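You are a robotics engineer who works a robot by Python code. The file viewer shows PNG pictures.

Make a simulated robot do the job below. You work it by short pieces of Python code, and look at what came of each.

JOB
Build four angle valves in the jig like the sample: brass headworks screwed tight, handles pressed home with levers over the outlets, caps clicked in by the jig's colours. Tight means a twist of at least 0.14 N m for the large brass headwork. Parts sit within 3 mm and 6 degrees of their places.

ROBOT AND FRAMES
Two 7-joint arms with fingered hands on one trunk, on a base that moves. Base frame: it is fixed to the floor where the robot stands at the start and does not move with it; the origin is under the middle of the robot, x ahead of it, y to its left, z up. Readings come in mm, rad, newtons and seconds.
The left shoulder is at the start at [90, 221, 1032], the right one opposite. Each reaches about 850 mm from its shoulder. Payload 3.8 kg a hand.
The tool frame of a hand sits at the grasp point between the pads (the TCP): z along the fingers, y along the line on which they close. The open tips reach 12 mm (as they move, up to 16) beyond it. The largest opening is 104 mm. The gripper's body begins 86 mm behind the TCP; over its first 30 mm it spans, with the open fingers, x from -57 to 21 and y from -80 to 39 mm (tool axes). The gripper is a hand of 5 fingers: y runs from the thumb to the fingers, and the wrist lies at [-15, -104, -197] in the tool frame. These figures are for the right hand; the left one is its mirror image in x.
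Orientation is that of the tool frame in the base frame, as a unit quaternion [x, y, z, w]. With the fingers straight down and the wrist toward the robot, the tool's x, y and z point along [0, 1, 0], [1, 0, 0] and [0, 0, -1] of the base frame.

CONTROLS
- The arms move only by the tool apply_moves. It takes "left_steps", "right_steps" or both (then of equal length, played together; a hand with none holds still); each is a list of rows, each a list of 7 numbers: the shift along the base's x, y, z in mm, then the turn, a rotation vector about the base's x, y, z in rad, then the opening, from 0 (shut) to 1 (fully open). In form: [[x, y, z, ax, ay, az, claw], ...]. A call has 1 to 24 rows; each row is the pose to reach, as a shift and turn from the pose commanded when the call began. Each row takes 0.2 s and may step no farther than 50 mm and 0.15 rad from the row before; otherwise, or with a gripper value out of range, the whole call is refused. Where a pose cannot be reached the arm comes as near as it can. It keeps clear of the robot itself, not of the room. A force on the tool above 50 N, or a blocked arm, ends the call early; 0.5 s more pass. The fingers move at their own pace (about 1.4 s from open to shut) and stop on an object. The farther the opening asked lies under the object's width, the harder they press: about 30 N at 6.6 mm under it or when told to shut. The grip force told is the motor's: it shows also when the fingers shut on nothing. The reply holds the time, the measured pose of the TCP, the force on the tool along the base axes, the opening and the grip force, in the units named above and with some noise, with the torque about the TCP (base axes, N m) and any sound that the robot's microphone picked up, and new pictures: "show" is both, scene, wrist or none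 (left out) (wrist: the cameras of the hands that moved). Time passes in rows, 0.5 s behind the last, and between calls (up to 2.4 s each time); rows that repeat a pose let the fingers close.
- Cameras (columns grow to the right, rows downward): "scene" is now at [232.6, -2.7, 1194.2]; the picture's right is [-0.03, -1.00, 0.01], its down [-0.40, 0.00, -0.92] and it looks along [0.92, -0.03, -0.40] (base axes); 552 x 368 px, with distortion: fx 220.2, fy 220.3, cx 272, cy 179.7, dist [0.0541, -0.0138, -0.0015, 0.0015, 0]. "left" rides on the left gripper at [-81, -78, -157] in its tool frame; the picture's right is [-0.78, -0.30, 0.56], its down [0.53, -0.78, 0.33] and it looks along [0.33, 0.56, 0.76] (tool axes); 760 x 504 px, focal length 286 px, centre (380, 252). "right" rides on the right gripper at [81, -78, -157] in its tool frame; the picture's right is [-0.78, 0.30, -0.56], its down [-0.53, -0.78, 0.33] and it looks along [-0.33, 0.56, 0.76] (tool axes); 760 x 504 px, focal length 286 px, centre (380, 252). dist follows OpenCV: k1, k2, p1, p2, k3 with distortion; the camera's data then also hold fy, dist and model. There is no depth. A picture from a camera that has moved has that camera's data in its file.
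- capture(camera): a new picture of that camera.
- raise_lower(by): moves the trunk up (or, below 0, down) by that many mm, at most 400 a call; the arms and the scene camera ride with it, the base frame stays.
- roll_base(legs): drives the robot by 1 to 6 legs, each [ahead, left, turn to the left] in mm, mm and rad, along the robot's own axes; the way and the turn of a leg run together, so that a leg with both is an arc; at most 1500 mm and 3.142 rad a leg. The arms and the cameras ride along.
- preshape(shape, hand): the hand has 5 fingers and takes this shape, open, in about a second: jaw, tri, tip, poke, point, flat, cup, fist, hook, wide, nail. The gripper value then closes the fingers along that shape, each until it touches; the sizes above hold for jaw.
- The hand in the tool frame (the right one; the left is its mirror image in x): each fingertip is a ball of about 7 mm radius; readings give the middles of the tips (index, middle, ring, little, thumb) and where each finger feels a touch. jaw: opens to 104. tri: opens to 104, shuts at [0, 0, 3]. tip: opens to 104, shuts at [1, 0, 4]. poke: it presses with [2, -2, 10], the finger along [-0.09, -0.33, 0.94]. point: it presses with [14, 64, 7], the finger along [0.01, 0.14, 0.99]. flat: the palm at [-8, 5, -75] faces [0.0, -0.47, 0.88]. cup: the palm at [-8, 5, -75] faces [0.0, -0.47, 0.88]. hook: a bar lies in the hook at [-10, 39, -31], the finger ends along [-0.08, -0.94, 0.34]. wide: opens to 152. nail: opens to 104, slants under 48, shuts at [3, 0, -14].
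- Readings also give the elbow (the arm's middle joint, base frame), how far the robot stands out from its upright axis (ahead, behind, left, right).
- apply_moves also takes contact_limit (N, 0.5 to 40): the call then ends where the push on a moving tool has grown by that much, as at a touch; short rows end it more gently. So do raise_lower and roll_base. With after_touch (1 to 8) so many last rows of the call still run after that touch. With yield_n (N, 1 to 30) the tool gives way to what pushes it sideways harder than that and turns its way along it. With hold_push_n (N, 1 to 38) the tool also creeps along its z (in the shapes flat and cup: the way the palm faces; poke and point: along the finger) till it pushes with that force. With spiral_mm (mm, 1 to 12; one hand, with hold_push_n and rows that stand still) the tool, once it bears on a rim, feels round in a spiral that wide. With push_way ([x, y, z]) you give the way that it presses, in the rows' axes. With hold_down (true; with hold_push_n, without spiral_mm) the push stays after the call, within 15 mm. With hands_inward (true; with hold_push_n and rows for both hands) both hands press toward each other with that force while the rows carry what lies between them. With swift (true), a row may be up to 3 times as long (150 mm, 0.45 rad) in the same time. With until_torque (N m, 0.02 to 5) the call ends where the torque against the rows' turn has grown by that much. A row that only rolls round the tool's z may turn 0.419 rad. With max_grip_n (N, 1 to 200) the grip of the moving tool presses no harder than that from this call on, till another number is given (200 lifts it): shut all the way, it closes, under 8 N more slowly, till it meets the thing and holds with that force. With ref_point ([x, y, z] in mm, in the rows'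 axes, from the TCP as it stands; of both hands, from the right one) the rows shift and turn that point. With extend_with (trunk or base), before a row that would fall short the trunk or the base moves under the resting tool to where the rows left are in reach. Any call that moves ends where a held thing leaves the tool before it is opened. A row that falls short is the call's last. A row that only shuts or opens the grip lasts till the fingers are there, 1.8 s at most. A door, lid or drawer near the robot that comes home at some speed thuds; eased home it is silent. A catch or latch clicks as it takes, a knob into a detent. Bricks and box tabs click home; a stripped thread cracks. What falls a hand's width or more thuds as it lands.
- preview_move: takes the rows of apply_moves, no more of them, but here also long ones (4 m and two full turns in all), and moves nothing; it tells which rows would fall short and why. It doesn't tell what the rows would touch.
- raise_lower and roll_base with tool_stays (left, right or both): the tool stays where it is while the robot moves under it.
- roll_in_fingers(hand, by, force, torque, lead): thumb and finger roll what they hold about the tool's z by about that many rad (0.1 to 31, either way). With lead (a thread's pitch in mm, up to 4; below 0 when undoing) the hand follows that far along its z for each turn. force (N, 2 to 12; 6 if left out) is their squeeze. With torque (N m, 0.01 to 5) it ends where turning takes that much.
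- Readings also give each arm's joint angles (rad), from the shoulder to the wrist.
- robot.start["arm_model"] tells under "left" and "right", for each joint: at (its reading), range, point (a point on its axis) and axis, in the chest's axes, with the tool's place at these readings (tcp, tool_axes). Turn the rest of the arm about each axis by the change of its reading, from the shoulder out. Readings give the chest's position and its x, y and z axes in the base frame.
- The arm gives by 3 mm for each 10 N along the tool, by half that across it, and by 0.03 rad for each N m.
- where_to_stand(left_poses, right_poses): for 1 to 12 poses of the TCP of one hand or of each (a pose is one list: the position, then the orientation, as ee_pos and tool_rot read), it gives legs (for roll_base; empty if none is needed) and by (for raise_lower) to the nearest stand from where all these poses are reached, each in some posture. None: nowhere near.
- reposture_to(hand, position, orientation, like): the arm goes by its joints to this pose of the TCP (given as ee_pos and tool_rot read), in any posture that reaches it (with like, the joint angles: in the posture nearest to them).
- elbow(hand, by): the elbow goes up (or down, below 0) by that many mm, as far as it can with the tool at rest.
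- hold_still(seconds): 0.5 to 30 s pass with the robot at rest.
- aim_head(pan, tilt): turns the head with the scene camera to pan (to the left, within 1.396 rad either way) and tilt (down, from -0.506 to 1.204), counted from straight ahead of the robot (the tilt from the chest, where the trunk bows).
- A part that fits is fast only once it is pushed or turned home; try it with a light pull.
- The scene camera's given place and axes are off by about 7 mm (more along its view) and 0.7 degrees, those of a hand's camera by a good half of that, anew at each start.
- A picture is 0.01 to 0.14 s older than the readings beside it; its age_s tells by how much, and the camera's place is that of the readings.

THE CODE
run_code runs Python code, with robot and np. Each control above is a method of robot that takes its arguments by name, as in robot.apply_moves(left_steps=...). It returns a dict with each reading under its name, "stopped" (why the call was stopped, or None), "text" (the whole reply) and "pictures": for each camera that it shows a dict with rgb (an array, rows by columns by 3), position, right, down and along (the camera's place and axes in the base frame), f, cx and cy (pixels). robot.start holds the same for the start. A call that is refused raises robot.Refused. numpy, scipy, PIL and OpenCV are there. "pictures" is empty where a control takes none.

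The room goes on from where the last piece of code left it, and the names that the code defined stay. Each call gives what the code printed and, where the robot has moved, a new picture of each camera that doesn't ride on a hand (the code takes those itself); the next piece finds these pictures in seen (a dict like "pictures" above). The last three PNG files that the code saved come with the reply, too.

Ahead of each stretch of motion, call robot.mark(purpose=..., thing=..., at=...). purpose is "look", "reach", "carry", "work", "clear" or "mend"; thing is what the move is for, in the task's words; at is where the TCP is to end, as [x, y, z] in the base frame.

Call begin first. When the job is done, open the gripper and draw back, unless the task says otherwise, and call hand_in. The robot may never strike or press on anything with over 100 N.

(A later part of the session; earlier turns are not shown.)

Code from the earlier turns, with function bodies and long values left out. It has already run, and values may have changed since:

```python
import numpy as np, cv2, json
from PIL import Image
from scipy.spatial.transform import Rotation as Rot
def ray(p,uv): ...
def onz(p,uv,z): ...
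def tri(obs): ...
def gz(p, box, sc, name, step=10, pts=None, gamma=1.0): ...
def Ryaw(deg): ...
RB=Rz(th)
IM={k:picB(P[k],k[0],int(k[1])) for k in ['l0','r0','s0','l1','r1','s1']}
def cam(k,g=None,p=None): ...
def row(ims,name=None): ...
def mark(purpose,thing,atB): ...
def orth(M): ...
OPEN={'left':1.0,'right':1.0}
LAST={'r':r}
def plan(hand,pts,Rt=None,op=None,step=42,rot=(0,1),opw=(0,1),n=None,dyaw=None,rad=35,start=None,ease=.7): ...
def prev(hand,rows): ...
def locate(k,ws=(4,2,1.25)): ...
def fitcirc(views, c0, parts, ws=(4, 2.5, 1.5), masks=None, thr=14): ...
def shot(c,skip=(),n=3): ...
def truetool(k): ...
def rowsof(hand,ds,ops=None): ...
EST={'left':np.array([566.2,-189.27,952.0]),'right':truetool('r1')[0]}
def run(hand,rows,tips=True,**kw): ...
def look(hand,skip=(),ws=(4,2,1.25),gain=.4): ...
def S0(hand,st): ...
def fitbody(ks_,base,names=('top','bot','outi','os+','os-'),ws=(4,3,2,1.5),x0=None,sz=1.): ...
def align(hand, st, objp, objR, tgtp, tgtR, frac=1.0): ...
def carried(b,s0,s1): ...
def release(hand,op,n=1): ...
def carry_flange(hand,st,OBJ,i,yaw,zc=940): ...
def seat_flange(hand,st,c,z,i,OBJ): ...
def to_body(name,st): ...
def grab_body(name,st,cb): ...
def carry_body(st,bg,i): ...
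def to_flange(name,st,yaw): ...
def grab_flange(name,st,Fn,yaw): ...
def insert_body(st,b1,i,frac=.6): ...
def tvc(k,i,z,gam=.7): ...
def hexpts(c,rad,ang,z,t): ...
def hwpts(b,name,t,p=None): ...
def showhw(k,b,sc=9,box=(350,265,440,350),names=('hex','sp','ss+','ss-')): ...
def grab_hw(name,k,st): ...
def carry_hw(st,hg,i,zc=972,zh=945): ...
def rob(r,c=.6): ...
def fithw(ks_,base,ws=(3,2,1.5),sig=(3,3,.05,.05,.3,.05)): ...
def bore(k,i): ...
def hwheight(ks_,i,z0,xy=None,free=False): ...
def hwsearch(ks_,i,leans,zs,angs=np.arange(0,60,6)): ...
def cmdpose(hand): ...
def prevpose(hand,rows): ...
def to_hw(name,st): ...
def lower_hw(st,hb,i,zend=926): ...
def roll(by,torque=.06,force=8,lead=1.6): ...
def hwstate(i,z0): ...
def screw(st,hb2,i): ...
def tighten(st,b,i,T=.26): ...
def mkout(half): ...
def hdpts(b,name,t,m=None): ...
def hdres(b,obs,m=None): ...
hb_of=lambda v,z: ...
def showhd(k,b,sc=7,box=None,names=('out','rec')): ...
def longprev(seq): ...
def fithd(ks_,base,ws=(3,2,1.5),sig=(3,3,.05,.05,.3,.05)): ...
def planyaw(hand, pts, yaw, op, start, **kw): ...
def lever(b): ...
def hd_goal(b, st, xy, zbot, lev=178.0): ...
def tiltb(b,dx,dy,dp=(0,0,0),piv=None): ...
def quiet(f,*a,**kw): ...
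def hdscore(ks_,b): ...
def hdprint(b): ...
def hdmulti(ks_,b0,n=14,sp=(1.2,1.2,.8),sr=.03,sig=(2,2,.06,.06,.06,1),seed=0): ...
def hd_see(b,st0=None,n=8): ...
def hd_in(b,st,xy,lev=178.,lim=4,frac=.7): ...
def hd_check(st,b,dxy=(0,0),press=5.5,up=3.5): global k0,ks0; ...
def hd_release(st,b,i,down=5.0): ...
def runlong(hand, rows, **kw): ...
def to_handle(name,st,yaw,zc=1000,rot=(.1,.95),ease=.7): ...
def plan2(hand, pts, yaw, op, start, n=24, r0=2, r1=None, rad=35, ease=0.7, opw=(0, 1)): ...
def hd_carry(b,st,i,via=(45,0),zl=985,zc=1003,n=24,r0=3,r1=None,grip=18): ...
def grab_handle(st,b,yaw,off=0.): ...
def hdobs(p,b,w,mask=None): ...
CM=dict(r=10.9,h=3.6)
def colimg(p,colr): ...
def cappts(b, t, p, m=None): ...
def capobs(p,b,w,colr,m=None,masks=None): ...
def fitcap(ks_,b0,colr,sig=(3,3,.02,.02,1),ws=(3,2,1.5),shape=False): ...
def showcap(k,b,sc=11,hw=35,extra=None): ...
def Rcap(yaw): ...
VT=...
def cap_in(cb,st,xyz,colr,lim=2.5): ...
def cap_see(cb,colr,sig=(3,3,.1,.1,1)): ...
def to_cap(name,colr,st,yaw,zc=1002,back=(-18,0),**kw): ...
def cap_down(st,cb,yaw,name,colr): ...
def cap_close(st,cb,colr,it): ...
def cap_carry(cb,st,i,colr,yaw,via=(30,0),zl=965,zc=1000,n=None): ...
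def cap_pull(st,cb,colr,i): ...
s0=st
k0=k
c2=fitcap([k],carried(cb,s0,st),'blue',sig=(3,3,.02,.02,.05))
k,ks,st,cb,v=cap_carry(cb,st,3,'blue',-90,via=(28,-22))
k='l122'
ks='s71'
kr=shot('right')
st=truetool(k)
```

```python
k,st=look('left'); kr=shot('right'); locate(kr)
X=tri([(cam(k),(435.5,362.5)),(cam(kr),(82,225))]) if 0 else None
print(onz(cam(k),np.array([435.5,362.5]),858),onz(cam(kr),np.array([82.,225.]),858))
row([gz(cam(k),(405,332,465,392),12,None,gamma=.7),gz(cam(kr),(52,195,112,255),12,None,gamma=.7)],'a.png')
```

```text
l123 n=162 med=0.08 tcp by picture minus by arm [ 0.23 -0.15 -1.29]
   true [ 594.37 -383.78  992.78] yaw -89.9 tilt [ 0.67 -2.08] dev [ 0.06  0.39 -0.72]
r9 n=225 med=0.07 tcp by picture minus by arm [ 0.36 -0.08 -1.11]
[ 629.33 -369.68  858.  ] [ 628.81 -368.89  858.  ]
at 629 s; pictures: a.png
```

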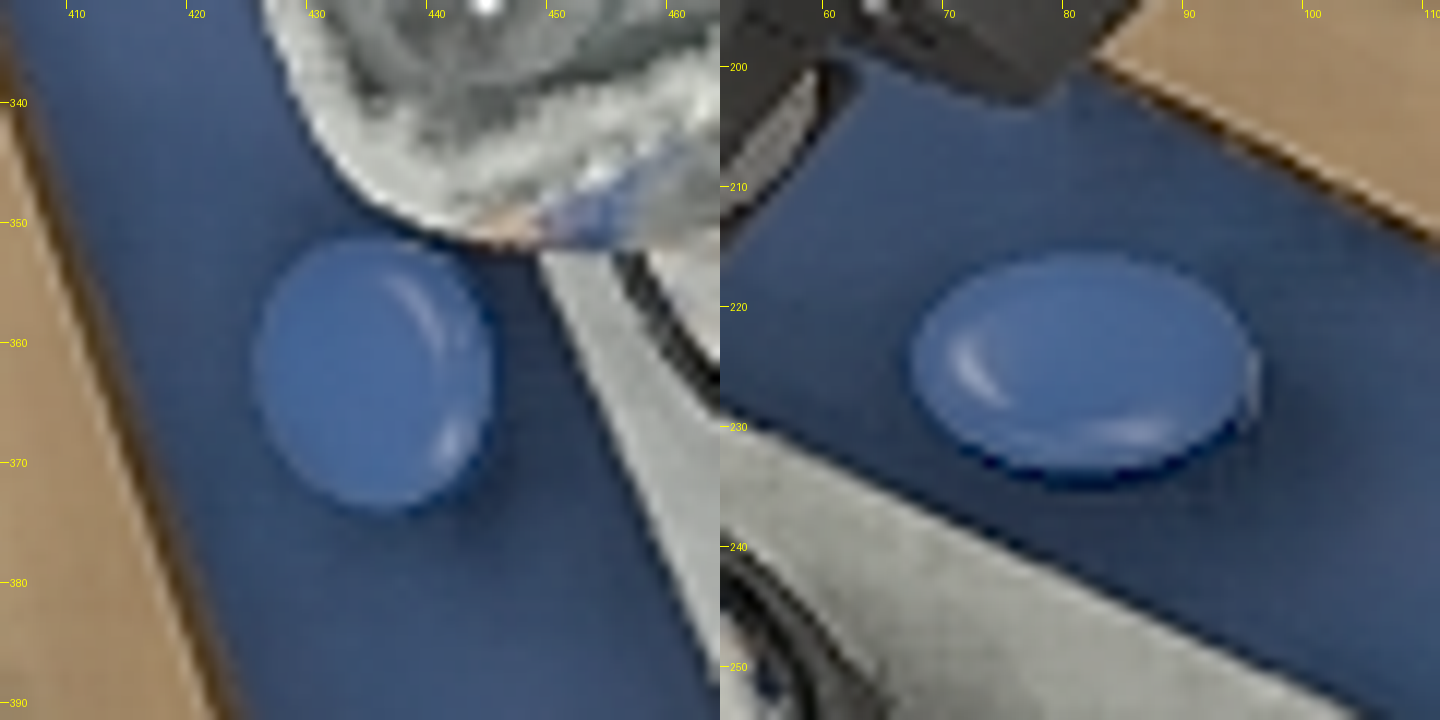

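```python
print(tri([(cam(k),(435.3,362.3)),(cam(kr),(81.7,225))]))
cb=fitcap([k,kr],(np.array([629,-369.3,860.5]),np.eye(3)),'blue',sig=(3,3,.001,.001,1)) if 0 else (np.array([628.6,-369.2,860.4]),np.eye(3))
def Rcap(yaw): return Ryaw(yaw)@Rot.from_rotvec([np.radians(-.8),0,0]).as_matrix()
tgt=np.r_[cb[0][:2],885]; EST['left']=st[0].copy(); OPEN['left']=.08
rows=plan('left',[np.r_[tgt[:2]+[2,0],985],tgt],Rcap(-90),.33,start=S0('left',st),step=26,rad=25,opw=(0,.5))
print(np.round([np.r_[RB.T@np.array(x[:3])+EST['left'],x[6]*100] for x in rows],0))
assert 'every row' in prev('left',rows+[list(np.array(rows[-1])+[0,0,-24,0,0,0,0])])
mark('mend','blue cap',tgt); r=run('left',rows,contact_limit=8) if 0 else run('left',rows)
k,st=look('left',gain=.6); kr=shot('right'); locate(kr)
row([showcap(k,cb),showcap(kr,cb)],'a.png'); Image.fromarray(IM[k]['rgb']).save('b.png')
print('elbow',RB.T@np.array(LAST['r']['left_elbow']))
```

```text
(array([ 628.35, -369.48,  860.13]), [[0.2, -0.1], [0.1, -0.2]])
[[ 604. -380.  991.   14.]
 [ 621. -373.  985.   23.]
 [ 630. -369.  964.   31.]
 [ 630. -369.  939.   33.]
 [ 629. -369.  915.   33.]
 [ 629. -369.  896.   33.]
 [ 629. -369.  885.   33.]]
preview: 8 every row is in reach
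left fingertips at the last pose, as now bent (base frame): [[724.0, -117.0, 858.0], [728.0, -100.0, 909.0], [742.0, -91.0, 917.0], [752.0, -86.0, 924.0], [718.0, -98.0, 859.0]]
left t=631.3 stop=None pos [ 629.71 -369.89  886.85] read [ 629.52 -368.39  887.  ] yaw -89.9 tilt [ 0.12 -0.79] F [0.02 0.32 0.1 ] T [0.03 0.03 0.01] w 34.9 g 0.1
   tips [[-1.0, 24.9, 4.2], [8.8, -4.1, -46.6], [24.9, -7.5, -54.8], [36.0, -8.5, -62.2], [0.6, -25.0, 3.2]] q [1.946, 0.644, -1.587, 1.789, 1.957, -1.0, -0.494]
   > left joints allow a turn about the tool's z of: [2.443, -3.665]
   fk [ 630.26 -368.53  887.17] expected [ 628.6 -369.2  885. ]
l124 n=131 med=0.11 tcp by picture minus by arm [-0.38  1.13 -0.47]
   true [ 629.33 -368.76  886.38] yaw -89.9 tilt [ 0.12 -0.8 ] dev [0.73 0.44 1.38]
r10 n=219 med=0.07 tcp by picture minus by arm [ 0.06  0.83 -0.38]
elbow [ 485.42   26.78 1071.9 ]
at 631 s; pictures: scene, a.png, b.png
```

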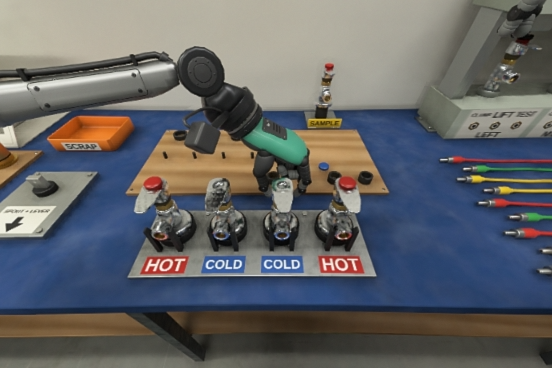

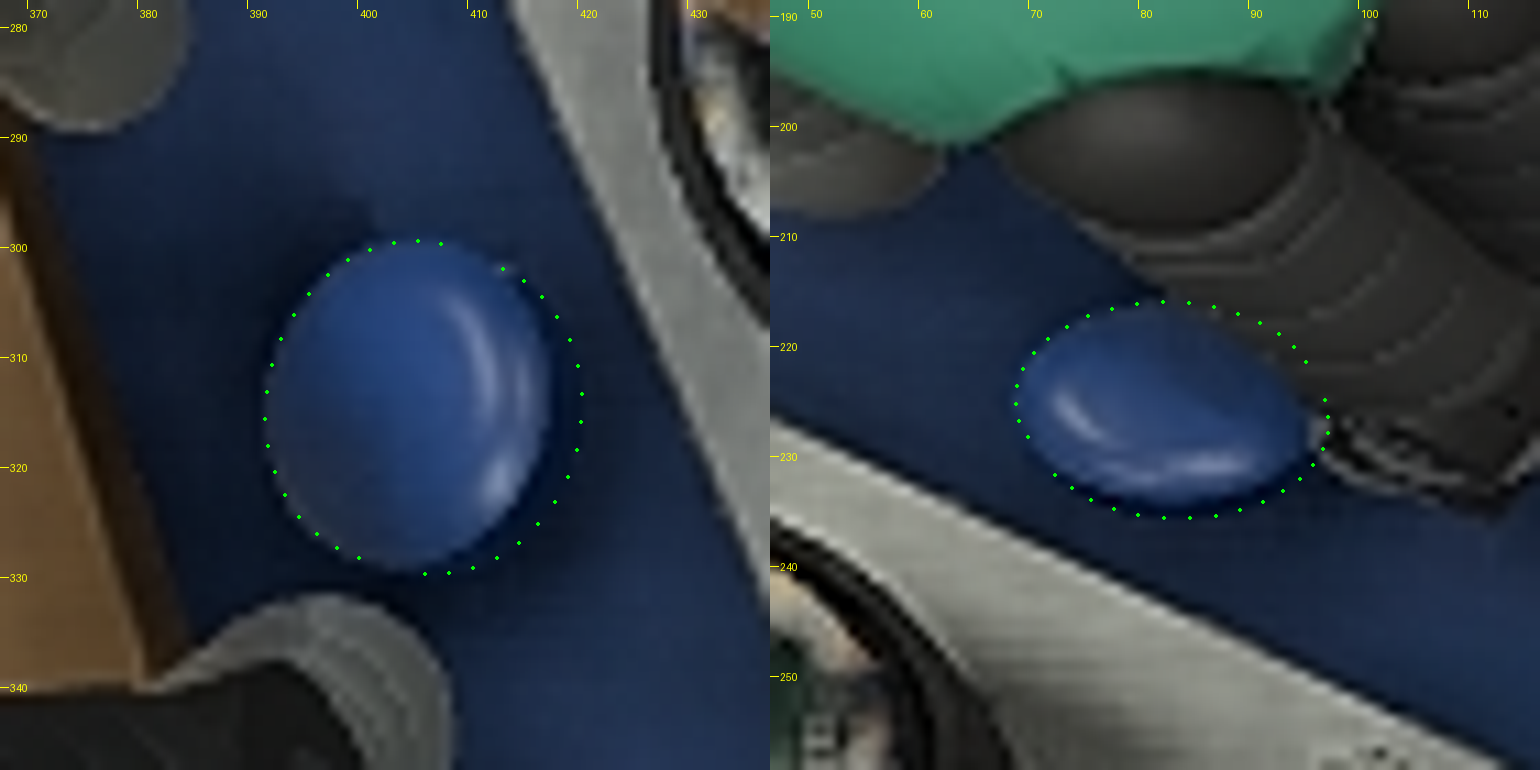

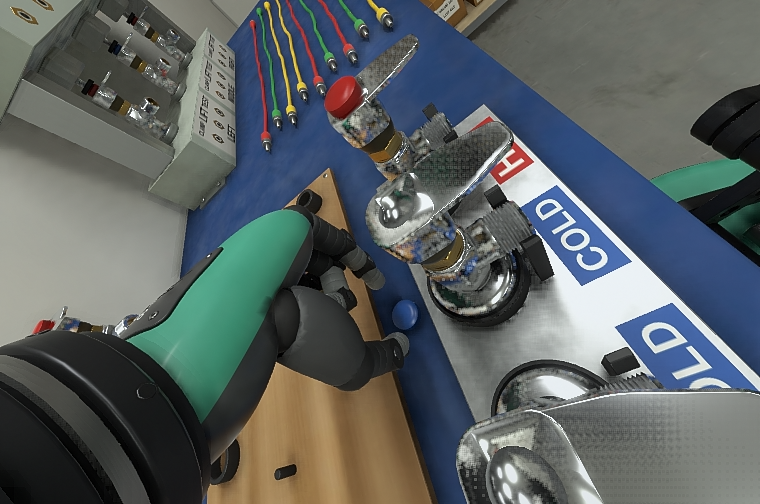

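```python
ks=shot('scene'); locate(ks); p=cam(ks); d=ray(p,np.array([205.,154.])); print('camera box low point at a=530,548,570:',[np.round(p['position']+d*(a-p['position'][0])/d[0]) for a in(530,548,570)])
def capfar(k,c0,z):
    c=fitcirc([cam(k)],c0[:2],[(CM['r'],z,'far')],ws=(2.5,1.5),thr=5); return (np.r_[c,z],np.eye(3))
cb=capfar(k,cb[0],860.3)
def cap_down2(st,cb,yaw,purpose='reach'):
    R_=Rcap(yaw); tgt=np.r_[cb[0][:2]-R_[:2,0]*.2+R_[:2,1]*.7,cb[0][2]-.2]; mark(purpose,'blue cap',tgt+[0,0,3])
    s=(st[0]*.6+EST['left']*.4,st[1]); rv=Rot.from_matrix(R_@st[1].T).as_rotvec(); d=tgt-s[0]
    ds=[np.r_[d[:2]*f,d[2]*g,rv*f] for f,g in((.6,.2),(1,.4),(1,.6),(1,.75),(1,.88),(1,1))]
    r=run('left',rowsof('left',ds),contact_limit=3,tips=False); return look('left')
k,st=cap_down2(st,cb,-90,'mend')
c2=capfar(k,cb[0],860.3); it=st[1].T@(c2[0]-st[0]); print('in tool',it); showcap(k,c2).save('a.png')
```

```text
s72 n=363 med=0.08
camera box low point at a=530,548,570: [array([ 530., -286., 1048.]), array([ 548., -279., 1034.]), array([ 570., -271., 1017.])]
fit [ 628.76 -369.28] n 28 med 0.10
left t=632.9 stop=None pos [ 627.61 -370.72  862.55] read [ 628.83 -371.45  862.  ] yaw -89.8 tilt [ 0.17 -0.88] F [0.48 1.21 2.6 ] T [ 0.05 -0.   -0.01] w 35.0 g 0.1
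   > left_touch: [-, -, -, -, [-3.5, -29.2, 11.3]]
   > left joints allow a turn about the tool's z of: [2.618, -3.316]
   fk [ 627.74 -370.44  862.94] expected [ 628.39 -370.09  859.77]
l125 n=131 med=0.06 tcp by picture minus by arm [-0.31  0.13 -0.05]
   true [ 627.3 -370.6  862.5] yaw -89.9 tilt [ 0.08 -0.87] dev [-1.09 -0.51  2.73]
fit [ 628.59 -369.22] n 29 med 0.11
in tool [ 1.29 -1.41  2.18]
at 633 s; pictures: scene, a.png
```

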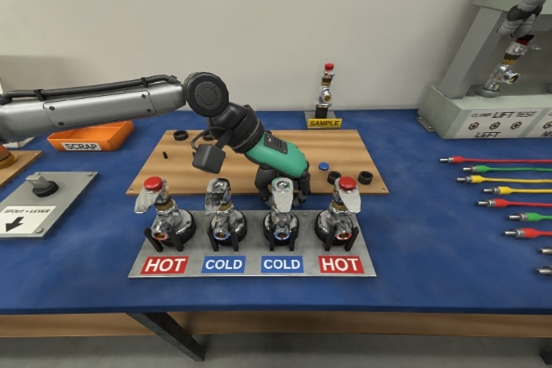

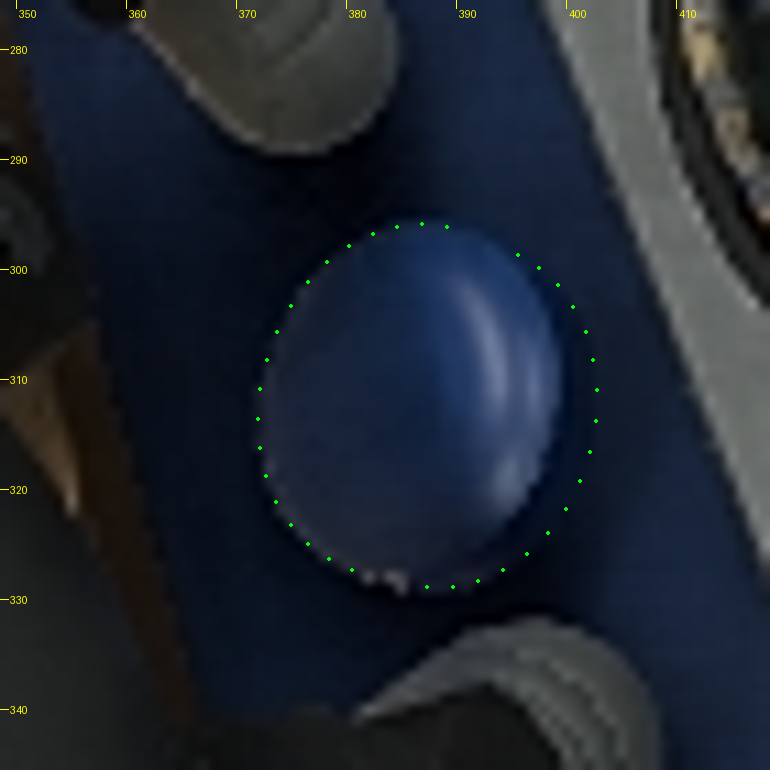

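```python
r=run('left',rowsof('left',[[1,0,0]]*4,[0]*4),max_grip_n=6)
def wedge(r):
    T=np.array(r['left_fingertips'])[[0,4]]; C=np.array([r['left_touch'][0],r['left_touch'][4]],float); d=C-T
    print('wedge angles (index, thumb)',np.degrees(np.arctan2(d[:,2],abs(d[:,1]))),'tip gap %.1f'%(T[0,1]-T[1,1]))
wedge(r)
k,st=look('left'); c2=capfar(k,c2[0],860.3); print('in tool',st[1].T@(c2[0]-st[0]))
row([gz(cam(k),(355,278,425,348),11,None,gamma=.55),gz(cam('l112'),(355,278,425,348),11,None)],'a.png')
```

```text
left t=635.1 stop=None pos [ 627.21 -370.26  863.4 ] read [ 629.69 -369.32  862.5 ] yaw -89.9 tilt [ 0.08 -0.65] F [0.13 1.13 3.2 ] T [ 0.12  0.01 -0.03] w 14.1 g 6.4
   tips [[-0.4, 12.6, 4.5], [8.3, -2.6, -56.7], [24.0, -6.7, -63.0], [36.0, -8.0, -69.1], [-0.5, -20.1, 2.9]] q [1.904, 0.644, -1.606, 1.799, 1.915, -0.967, -0.497]
   > left_mean force: [-0.65, 1.42, 3.26]
   > left_touch: [[-0.4, 8.3, 4.2], -, -, -, [-1.6, -16.4, 6.2]]
   > right_mean force: [0.13, 0.25, -0.32]
   > left joints allow a turn about the tool's z of: [2.618, -3.316]
   fk [ 628.44 -368.95  862.62] expected [ 628.95 -370.29  860.86]
wedge angles (index, thumb) [-3.99 41.73] tip gap 32.7
l126 n=130 med=0.07 tcp by picture minus by arm [ 0.75  1.06 -0.42]
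   true [ 627.96 -369.2   862.98] yaw -89.9 tilt [ 0.12 -0.57] dev [-1.    1.09  2.12]
fit [ 628.82 -366.05] n 28 med 0.17
in tool [ 0.86 -3.17  2.65]
at 635 s; pictures: scene, a.png
```

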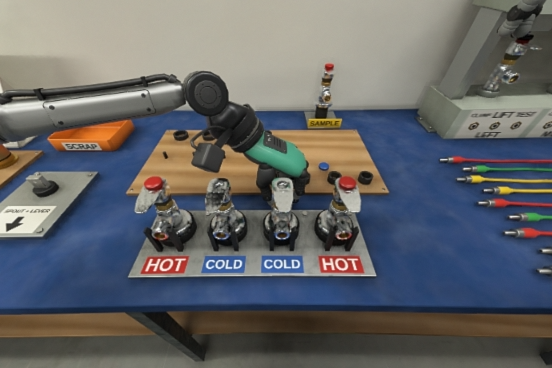

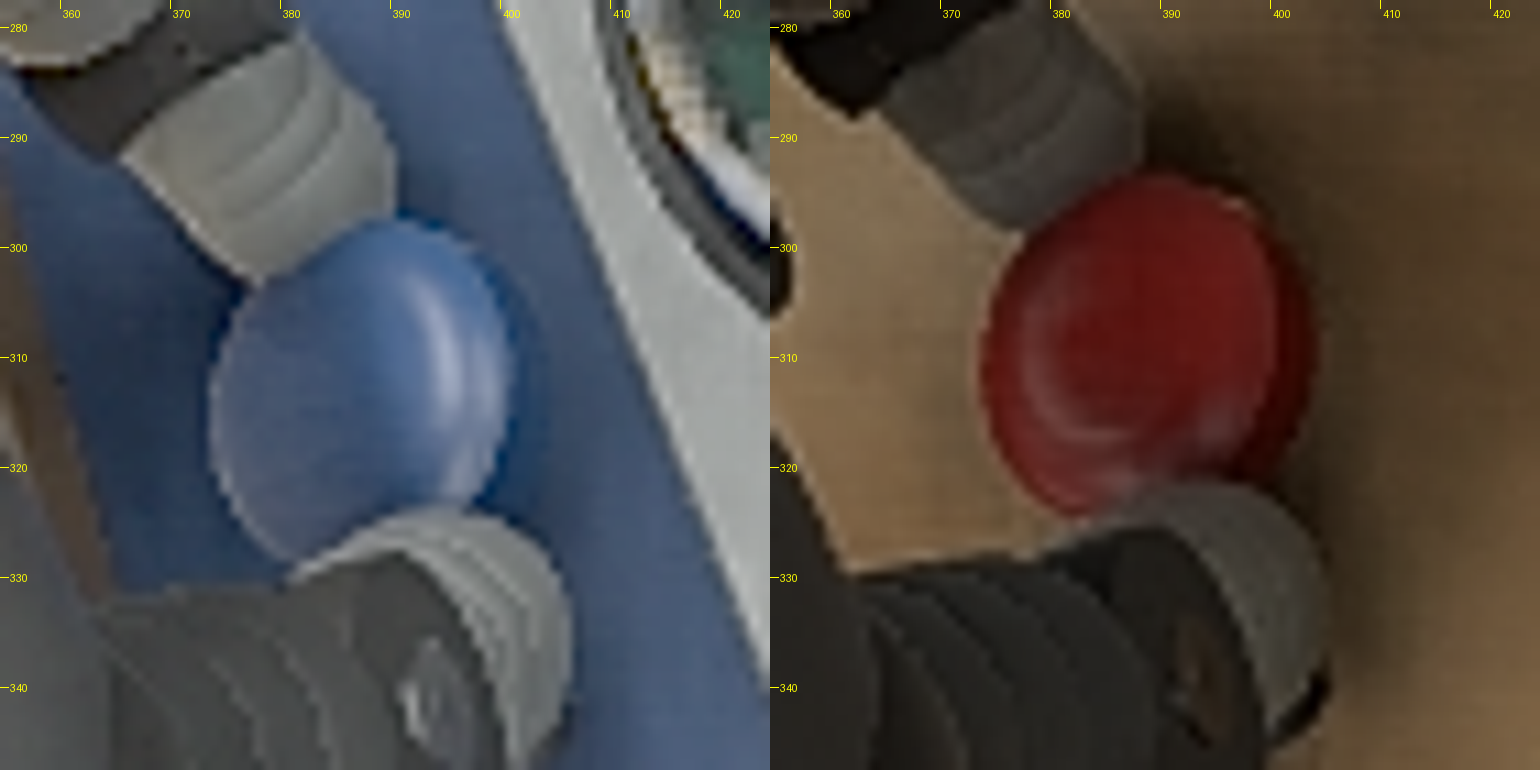

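```python
mark('mend','blue cap',st[0]+[0,0,8]); s0=st; k0=k
r=run('left',rowsof('left',[[0,0,5],[0,0,10]])); wedge(r)
k,st=look('left',gain=.6); c3=carried(c2,s0,st); c3=capfar(k,c3[0],c3[0][2]); print('in tool',st[1].T@(c3[0]-st[0]))
row([gz(cam(k0),(355,278,425,348),11,None,gamma=.55),gz(cam(k),(355,278,425,348),11,None,gamma=.55)],'a.png')
```

```text
left t=635.8 stop=None pos [ 628.36 -370.36  872.  ] read [ 630.01 -368.26  869.8 ] yaw -89.9 tilt [ 0.14 -0.66] F [ 0.04  0.09 -1.2 ] T [ 0.03 -0.02 -0.01] w 14.2 g 6.4
   tips [[0.1, 12.9, 4.0], [7.3, -2.1, -57.5], [25.0, -5.6, -64.5], [36.7, -5.6, -70.1], [0.0, -19.3, 3.1]] q [1.911, 0.646, -1.592, 1.796, 1.925, -0.981, -0.497]
   > left_touch: [[-0.9, 8.2, 4.1], -, -, -, [-0.6, -13.6, 2.9]]
   > left joints allow a turn about the tool's z of: [2.443, -3.316]
   fk [ 629.49 -368.65  870.78] expected [ 628.55 -369.85  871.71]
wedge angles (index, thumb) [ 1.22 -2.01] tip gap 32.2
l127 n=114 med=0.10 tcp by picture minus by arm [ 0.63  1.17 -2.31]
   true [ 628.99 -369.19  869.68] yaw -89.9 tilt [ 0.14 -0.72] dev [ 0.44  0.66 -2.02]
fit [ 629.88 -366.43] n 27 med 0.18
in tool [ 0.88 -2.8   2.65]
at 636 s; pictures: scene, a.png
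```

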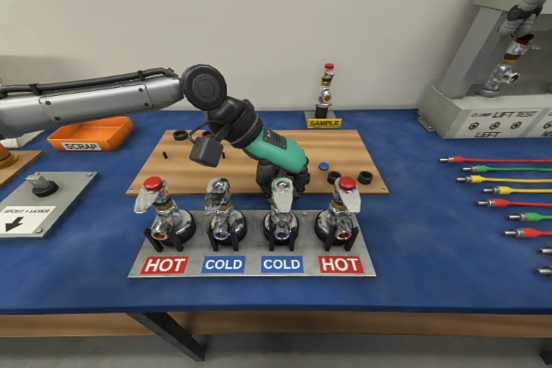

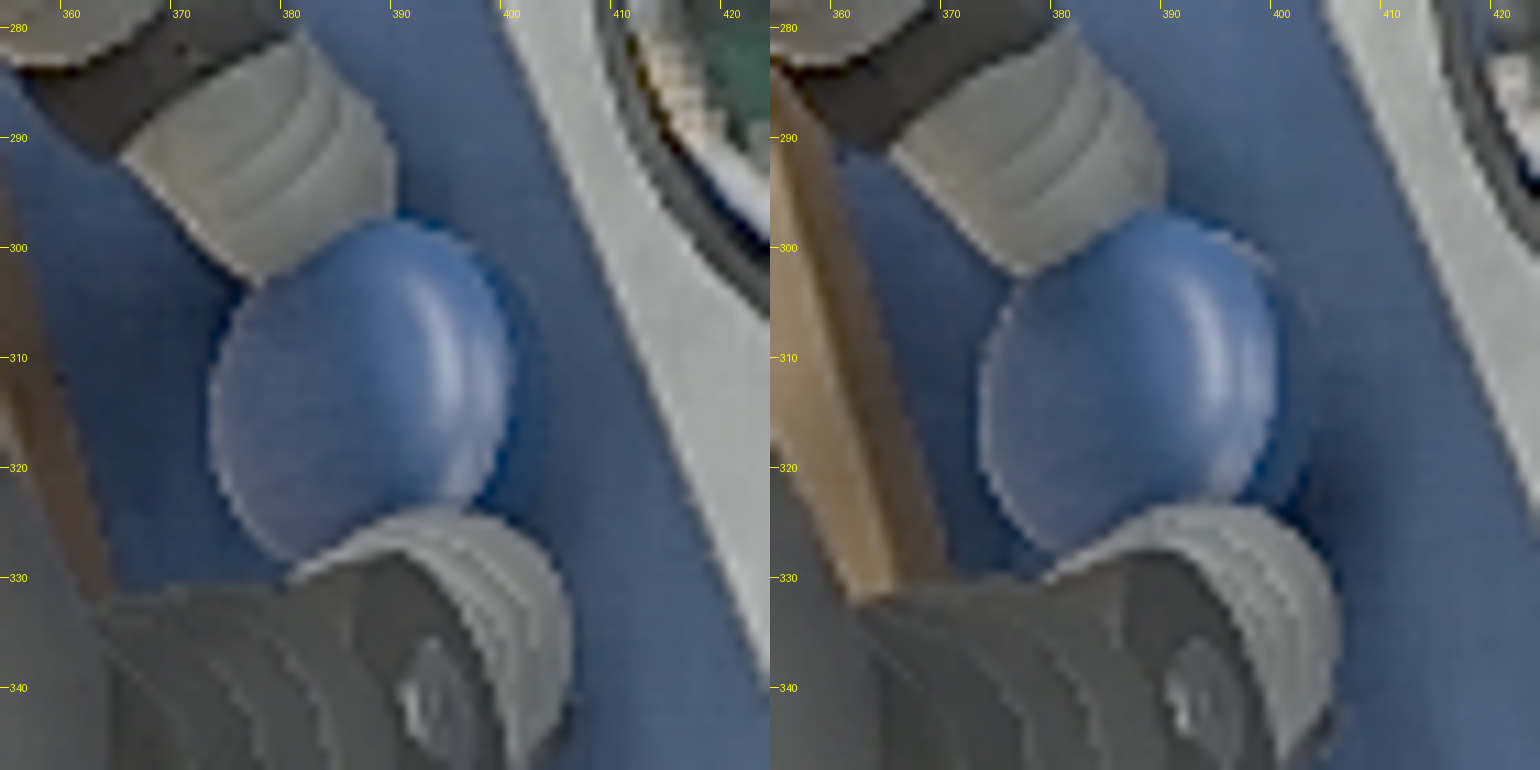

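```python
v3=hdmulti(['l122','l124','s71'],hb_of([*VT[3][:2],178.5],965.7),n=6,sp=(.7,.7,0),sr=.01,sig=(2,2,.01,.01,.03,.5))
VT[3]=v3[0].copy()
def cap_carry2(cb,st,i,pts,purpose='carry',step=26,rad=25):
    R_=Rcap(-90); D=R_@st[1].T; pg=np.r_[VT[i][:2],965.7+13.5]+D@(st[0]-cb[0]); e=EST['left'].copy()
    rows=plan('left',pts(e,pg)+[pg],R_,0.,start=S0('left',st),step=step,rad=rad,ease=.8)
    print(np.round([RB.T@np.array(x[:3])+e for x in rows[-7:]],0))
    assert len(rows)<=24 and 'every row' in prev('left',rows)
    mark(purpose,'blue cap',pg); r=run('left',rows); 
    k,s=look('left',gain=.6); ks=shot('scene'); locate(ks)
    if r['stopped']: return k,ks,s,None
    wedge(r); c2=carried(cb,st,s); c2=(c2[0],np.eye(3))
    row([showcap(k,c2),showcap(ks,c2,14,27)],'a.png')
    return k,ks,s,c2
k,ks,st,cb=cap_carry2(c3,st,3,lambda e,pg:[np.r_[e[:2],992],np.r_[pg[:2]+[16,-1],994]])
```

```text
scores [156, 155, 155, 155, 154, 94]
HANDLE top [ 569.42 -362.62  966.26] lean [-0.11  0.11] lever 180.2 bottom [ 569.48 -362.69  934.76]
HANDLE top [ 569.4  -362.61  966.27] lean [-0.24  0.13] lever 180.2 bottom [ 569.54 -362.68  934.77]
[[ 629. -369.  934.]
 [ 629. -369.  959.]
 [ 626. -369.  983.]
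 [ 607. -368.  993.]
 [ 587. -367.  992.]
 [ 574. -366.  986.]
 [ 569. -365.  982.]]
preview: 10 every row is in reach
left fingertips at the last pose, as now bent (base frame): [[669.0, -139.0, 978.0], [671.0, -121.0, 1040.0], [686.0, -112.0, 1046.0], [697.0, -106.0, 1051.0], [658.0, -109.0, 978.0]]
left t=638.3 stop=None pos [ 568.4  -365.38  980.26] read [ 567.82 -365.57  980.4 ] yaw -89.9 tilt [-0.19 -0.67] F [0.93 0.7  0.  ] T [-0.   -0.01 -0.03] w 14.1 g 6.3
   tips [[0.1, 12.9, 4.0], [7.3, -2.1, -57.5], [25.0, -5.6, -64.5], [36.7, -5.6, -70.1], [0.0, -19.3, 3.1]] q [2.129, 0.71, -1.484, 1.953, 2.072, -1.108, -0.307]
   > left_touch: [[-1.4, 8.0, 3.6], -, -, -, [0.5, -12.9, 3.0]]
   > left joints allow a turn about the tool's z of: [2.618, -3.491]
   fk [ 567.8  -365.12  980.47] expected [ 568.54 -365.38  981.89]
l128 n=147 med=0.07 tcp by picture minus by arm [-1.7   0.39  1.12]
   true [ 566.7  -364.99  981.38] yaw -89.9 tilt [-0.22 -0.78] dev [-1.84  0.39 -0.51]
s73 n=380 med=0.08
wedge angles (index, thumb) [-4.67 -0.9 ] tip gap 32.2
at 638 s; pictures: scene, a.png
```

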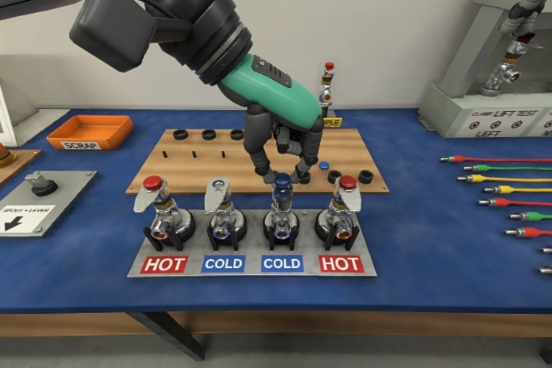

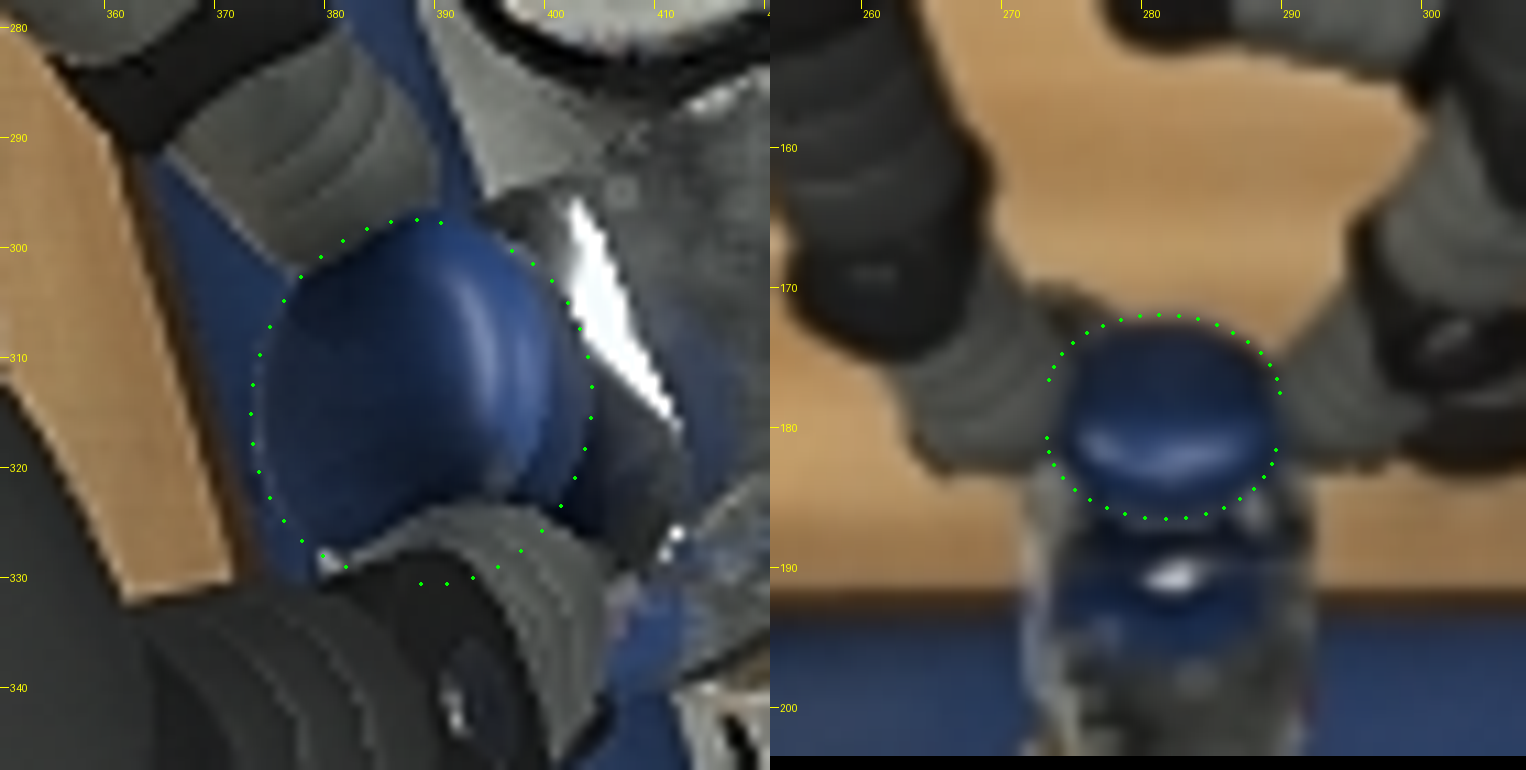

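```python
cb=capfar(k,cb[0],cb[0][2])
def cap_in2(cb,st,xyz,lim=2.5):
    d=np.r_[xyz[:2]-cb[0][:2],0]; gap=cb[0][2]-8.8-xyz[2]; print('shift',d,'gap',gap)
    mark('carry','blue cap',st[0]+d-[0,0,gap+2.5])
    ds=[d-[0,0,z] for z in (.5,gap-1.5,gap,gap+1.5,gap+3,gap+4.5)]
    r=run('left',rowsof('left',ds),contact_limit=lim)
    k,s=look('left'); ks=shot('scene'); locate(ks)
    c2=carried(cb,st,s); c2=capfar(k,c2[0],c2[0][2]); print('cap',c2[0],'in tool',s[1].T@(c2[0]-s[0]))
    row([showcap(k,c2),showcap(ks,c2,14,27)],'a.png')
    return k,ks,s,c2
k,ks,st,cb=cap_in2(cb,st,np.array([569.5,-362.8,965.8]))
```

```text
fit [ 566.69 -362.01] n 29 med 0.33
shift [ 2.81 -0.79  0.  ] gap 4.0830834041071284
left t=640.0 stop=stopped in row 6 (left hand): the force on the tool changed by as much as was asked; the commanded pose now lies on the row's line, as far along as the tool got pos [ 569.34 -365.81  976.95] read [ 571.85 -366.01  978.  ] yaw -89.8 tilt [-0.33 -0.82] F [-0.06 -0.41  1.1 ] T [ 0.01 -0.03 -0.02] w 12.7 g 5.8
   tips [[0.1, 12.9, 4.0], [7.3, -2.1, -57.5], [25.2, -4.0, -64.6], [36.7, -5.6, -70.1], [0.1, -18.8, 3.1]] q [2.115, 0.705, -1.484, 1.944, 2.061, -1.107, -0.314]
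   > left_touch: [[-0.9, 8.3, 4.0], -, -, -, [0.1, -12.9, 3.6]]
   > left joints allow a turn about the tool's z of: [2.618, -3.491]
   > stopped in row 6 (left hand): the force on the tool changed by as much as was asked; the commanded pose now lies on the row's line, as far along as the tool got
   fk [ 571.5  -365.63  976.46] expected [ 570.24 -365.94  976.71]
l129 n=143 med=0.08 tcp by picture minus by arm [ 1.15 -0.3   0.13]
   true [ 570.49 -366.11  977.08] yaw -89.9 tilt [-0.28 -0.78] dev [ 0.25 -0.17  0.37]
s74 n=391 med=0.08
fit [ 571.16 -363.51] n 22 med 0.31
cap [ 571.16 -363.51  974.38] in tool [ 0.69 -2.64  2.66]
at 640 s; pictures: scene, a.png
```

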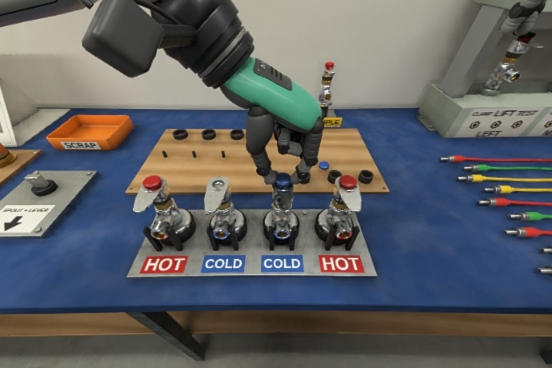

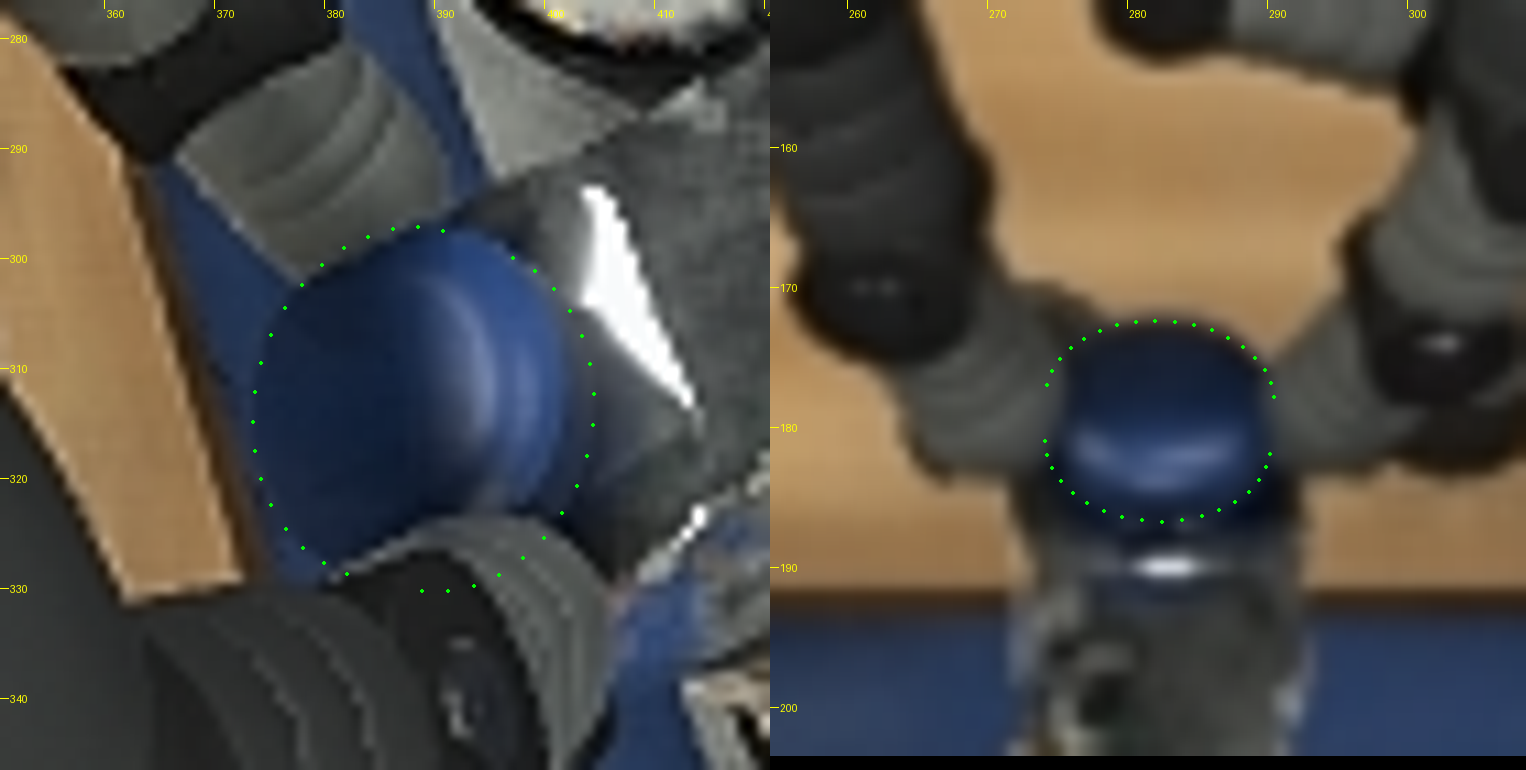

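```python
mark('carry','blue cap',st[0]+[-1.6,.6,-2.5]); s0=st
r=run('left',rowsof('left',[[-1.6,.6,.4],[-1.6,.6,-1],[-1.6,.6,-2.3],[-1.6,.6,-3.6],[-1.6,.6,-4.6]]),contact_limit=2.5)
k,st=look('left'); ks=shot('scene'); locate(ks)
cb=carried(cb,s0,st); cb=capfar(k,cb[0],cb[0][2]); print('cap',cb[0],'in tool',st[1].T@(cb[0]-st[0]))
row([showcap(k,cb),showcap(ks,cb,14,27)],'a.png')
```

```text
left t=641.6 stop=stopped in row 5 (left hand): the force on the tool changed by as much as was asked; the commanded pose now lies on the row's line, as far along as the tool got pos [ 568.48 -365.89  976.74] read [ 569.88 -365.    976.7 ] yaw -89.9 tilt [-0.33 -0.73] F [ 0.2  -0.84  1.9 ] T [0.04 0.01 0.01] w 12.6 g 5.7
   tips [[0.1, 12.9, 4.0], [7.3, -2.1, -57.5], [25.2, -4.0, -64.6], [36.7, -5.6, -70.1], [-0.8, -19.0, 3.9]] q [2.112, 0.709, -1.482, 1.951, 2.058, -1.105, -0.311]
   > left_touch: [[-0.7, 8.2, 4.6], -, -, -, [-1.0, -14.1, 4.9]]
   > left joints allow a turn about the tool's z of: [2.618, -3.491]
   > stopped in row 5 (left hand): the force on the tool changed by as much as was asked; the commanded pose now lies on the row's line, as far along as the tool got
   fk [ 570.1  -365.33  975.75] expected [ 568.74 -365.41  976.23]
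l130 n=141 med=0.07 tcp by picture minus by arm [ 0.37  0.3  -0.77]
   true [ 568.85 -365.58  975.97] yaw -89.9 tilt [-0.29 -0.74] dev [ 0.11 -0.17 -0.26]
s75 n=388 med=0.07
fit [ 568.22 -362.5 ] n 28 med 0.25
cap [ 568.22 -362.5   973.28] in tool [-0.62 -3.12  2.66]
at 642 s; pictures: scene, a.png
```

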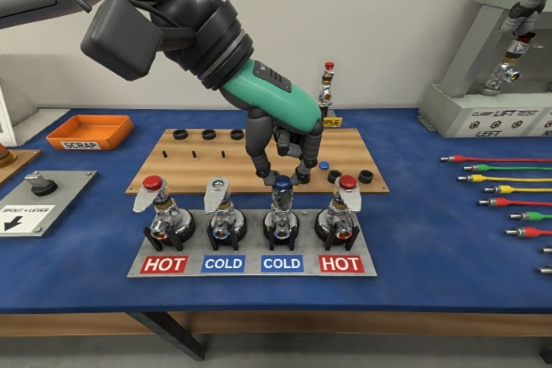

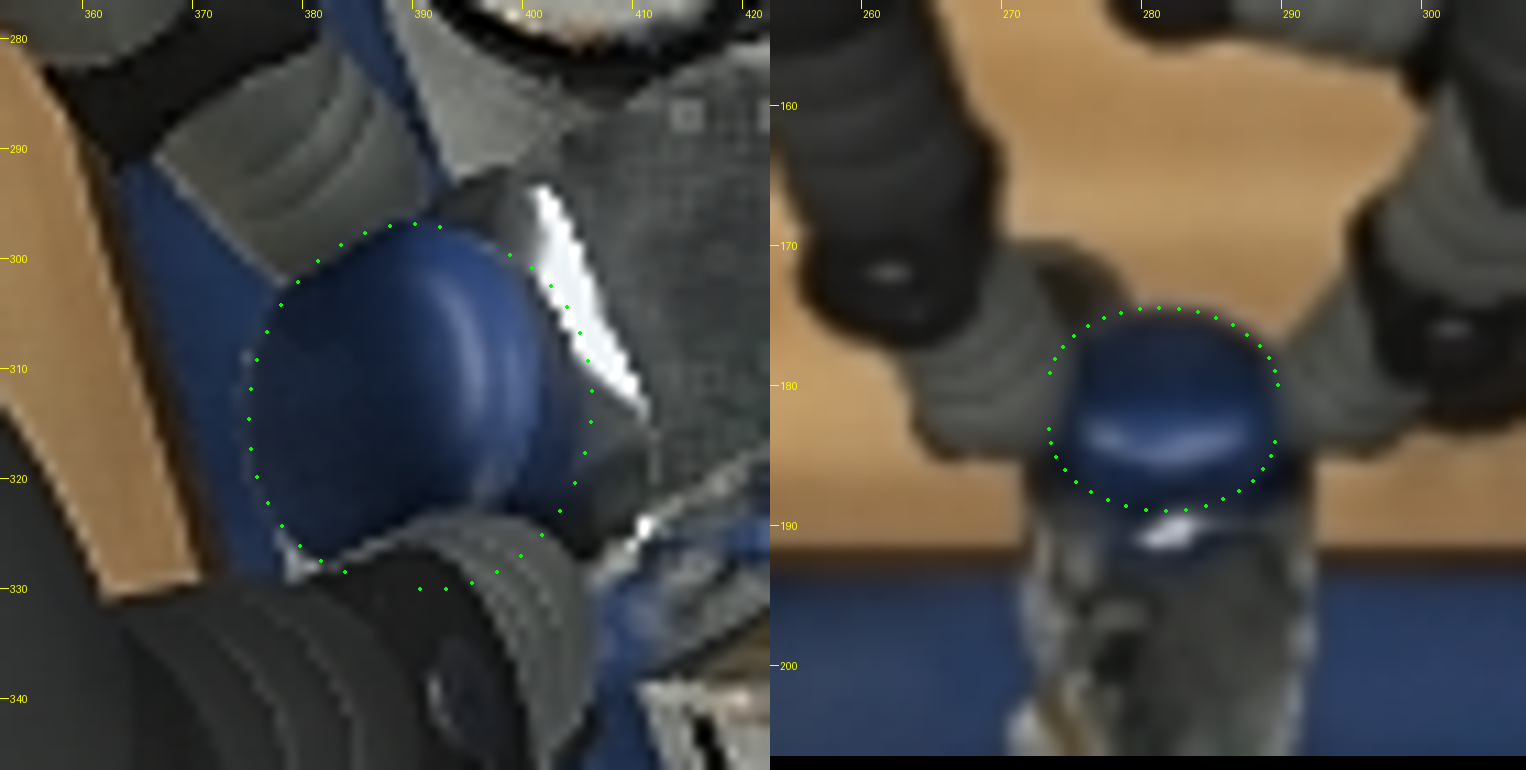

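```python
mark('work','blue cap',st[0]-[0,0,1.8])
r=run('left',rowsof('left',[[.4,-.2,-z] for z in (1.3,2.6,3.9,5,5,5)]),contact_limit=12)
k,st=look('left'); ks=shot('scene'); locate(ks)
cb=capfar(k,cb[0],971.0); print('cap',cb[0],'in tool',st[1].T@(cb[0]-st[0]))
row([showcap(k,cb),showcap(ks,cb,14,27)],'a.png')
```

```text
left t=643.3 stop=None pos [ 568.9  -366.44  974.8 ] read [ 570.33 -364.96  974.6 ] yaw -89.8 tilt [-0.19 -0.92] F [ 1.   -0.19  9.8 ] T [-0.04 -0.03 -0.02] w 13.9 g 5.9
   tips [[0.1, 12.9, 4.0], [7.3, -2.1, -57.5], [25.2, -4.0, -64.6], [36.7, -5.6, -70.1], [-0.8, -18.2, 3.1]] q [2.107, 0.71, -1.482, 1.951, 2.054, -1.101, -0.314]
   > left_mean force: [-0.35, 0.16, 9.14]
   > left_touch: [[-1.2, 10.0, 5.9], -, -, -, [-0.6, -14.9, 5.0]]
   > right_mean force: [0.03, 0.11, -0.18]
   > left joints allow a turn about the tool's z of: [2.618, -3.491]
   fk [ 570.33 -365.16  975.89] expected [ 569.19 -365.68  971.12]
l131 n=142 med=0.07 tcp by picture minus by arm [0.73 0.99 0.23]
   true [ 569.62 -365.45  975.03] yaw -89.9 tilt [-0.14 -0.97] dev [0.44 0.22 3.91]
s76 n=388 med=0.09
fit [ 569.77 -363.32] n 28 med 0.43
cap [ 569.77 -363.32  971.  ] in tool [ 0.17 -2.2   4.  ]
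at 643 s; pictures: scene, a.png
```

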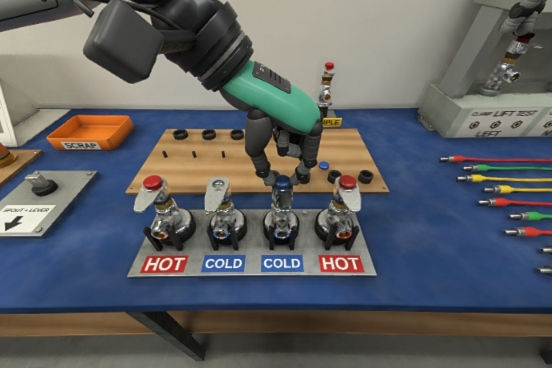

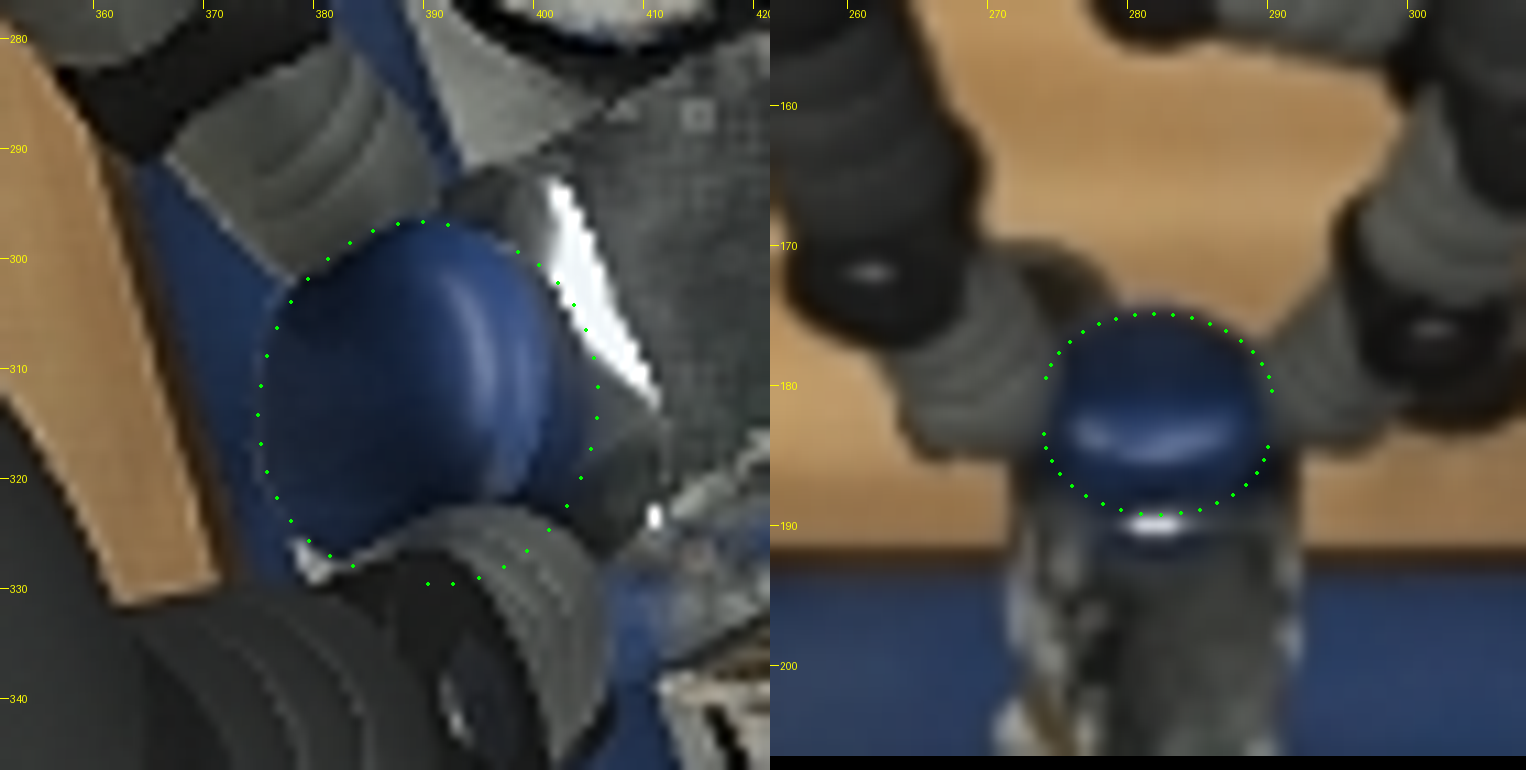

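```python
e=np.r_[st[0][:2],971.2]; EST['left']=e.copy()
def over_cap(e,c):
    tg=np.r_[c[0]+.4,c[1]+5.5,987.5]; d=tg-e; mark('work','blue cap',tg)
    ds=[[0,0,4],[0,0,4],[0,0,10],[d[0]*.3,d[1]*.3,d[2]],d,d]
    return run('left',rowsof('left',ds,[0,.28,.28,.28,.1,0]),max_grip_n=8)
r=over_cap(e,np.array([569.6,-363.1]))
k,st=look('left',gain=.6); ks=shot('scene'); locate(ks)
cb=capfar(k,cb[0],971.3)
T=np.array(r['left_fingertips'])[[0,4]]; print('tips',st[0]+T@st[1].T)
row([showcap(k,cb),showcap(ks,cb,14,27)],'a.png')
```

```text
left t=646.5 stop=None pos [ 569.44 -358.    986.89] read [ 572.67 -356.2   986.9 ] yaw -89.9 tilt [-0.29 -0.87] F [ 1.15  0.18 -0.6 ] T [-0.02 -0.03 -0.02] w 0.0 g 7.6
   tips [[-1.6, 5.5, 3.6], [8.7, -3.7, -47.5], [25.7, -7.7, -56.3], [36.0, -8.7, -62.9], [0.5, -6.9, 3.2]] q [2.114, 0.726, -1.456, 1.944, 2.075, -1.138, -0.321]
   > left joints allow a turn about the tool's z of: [2.443, -3.665]
   fk [ 571.43 -357.76  986.02] expected [ 570.  -357.6  987.5]
l132 n=146 med=0.07 tcp by picture minus by arm [ 0.26  0.73 -0.43]
   true [ 569.7  -357.26  986.46] yaw -89.9 tilt [-0.29 -0.83] dev [-0.3   0.34 -1.04]
s77 n=401 med=0.09
fit [ 570.38 -361.59] n 22 med 0.48
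tips [[ 568.09 -362.81  982.95]
 [ 570.18 -350.41  983.16]]
at 646 s; pictures: scene, a.png
```

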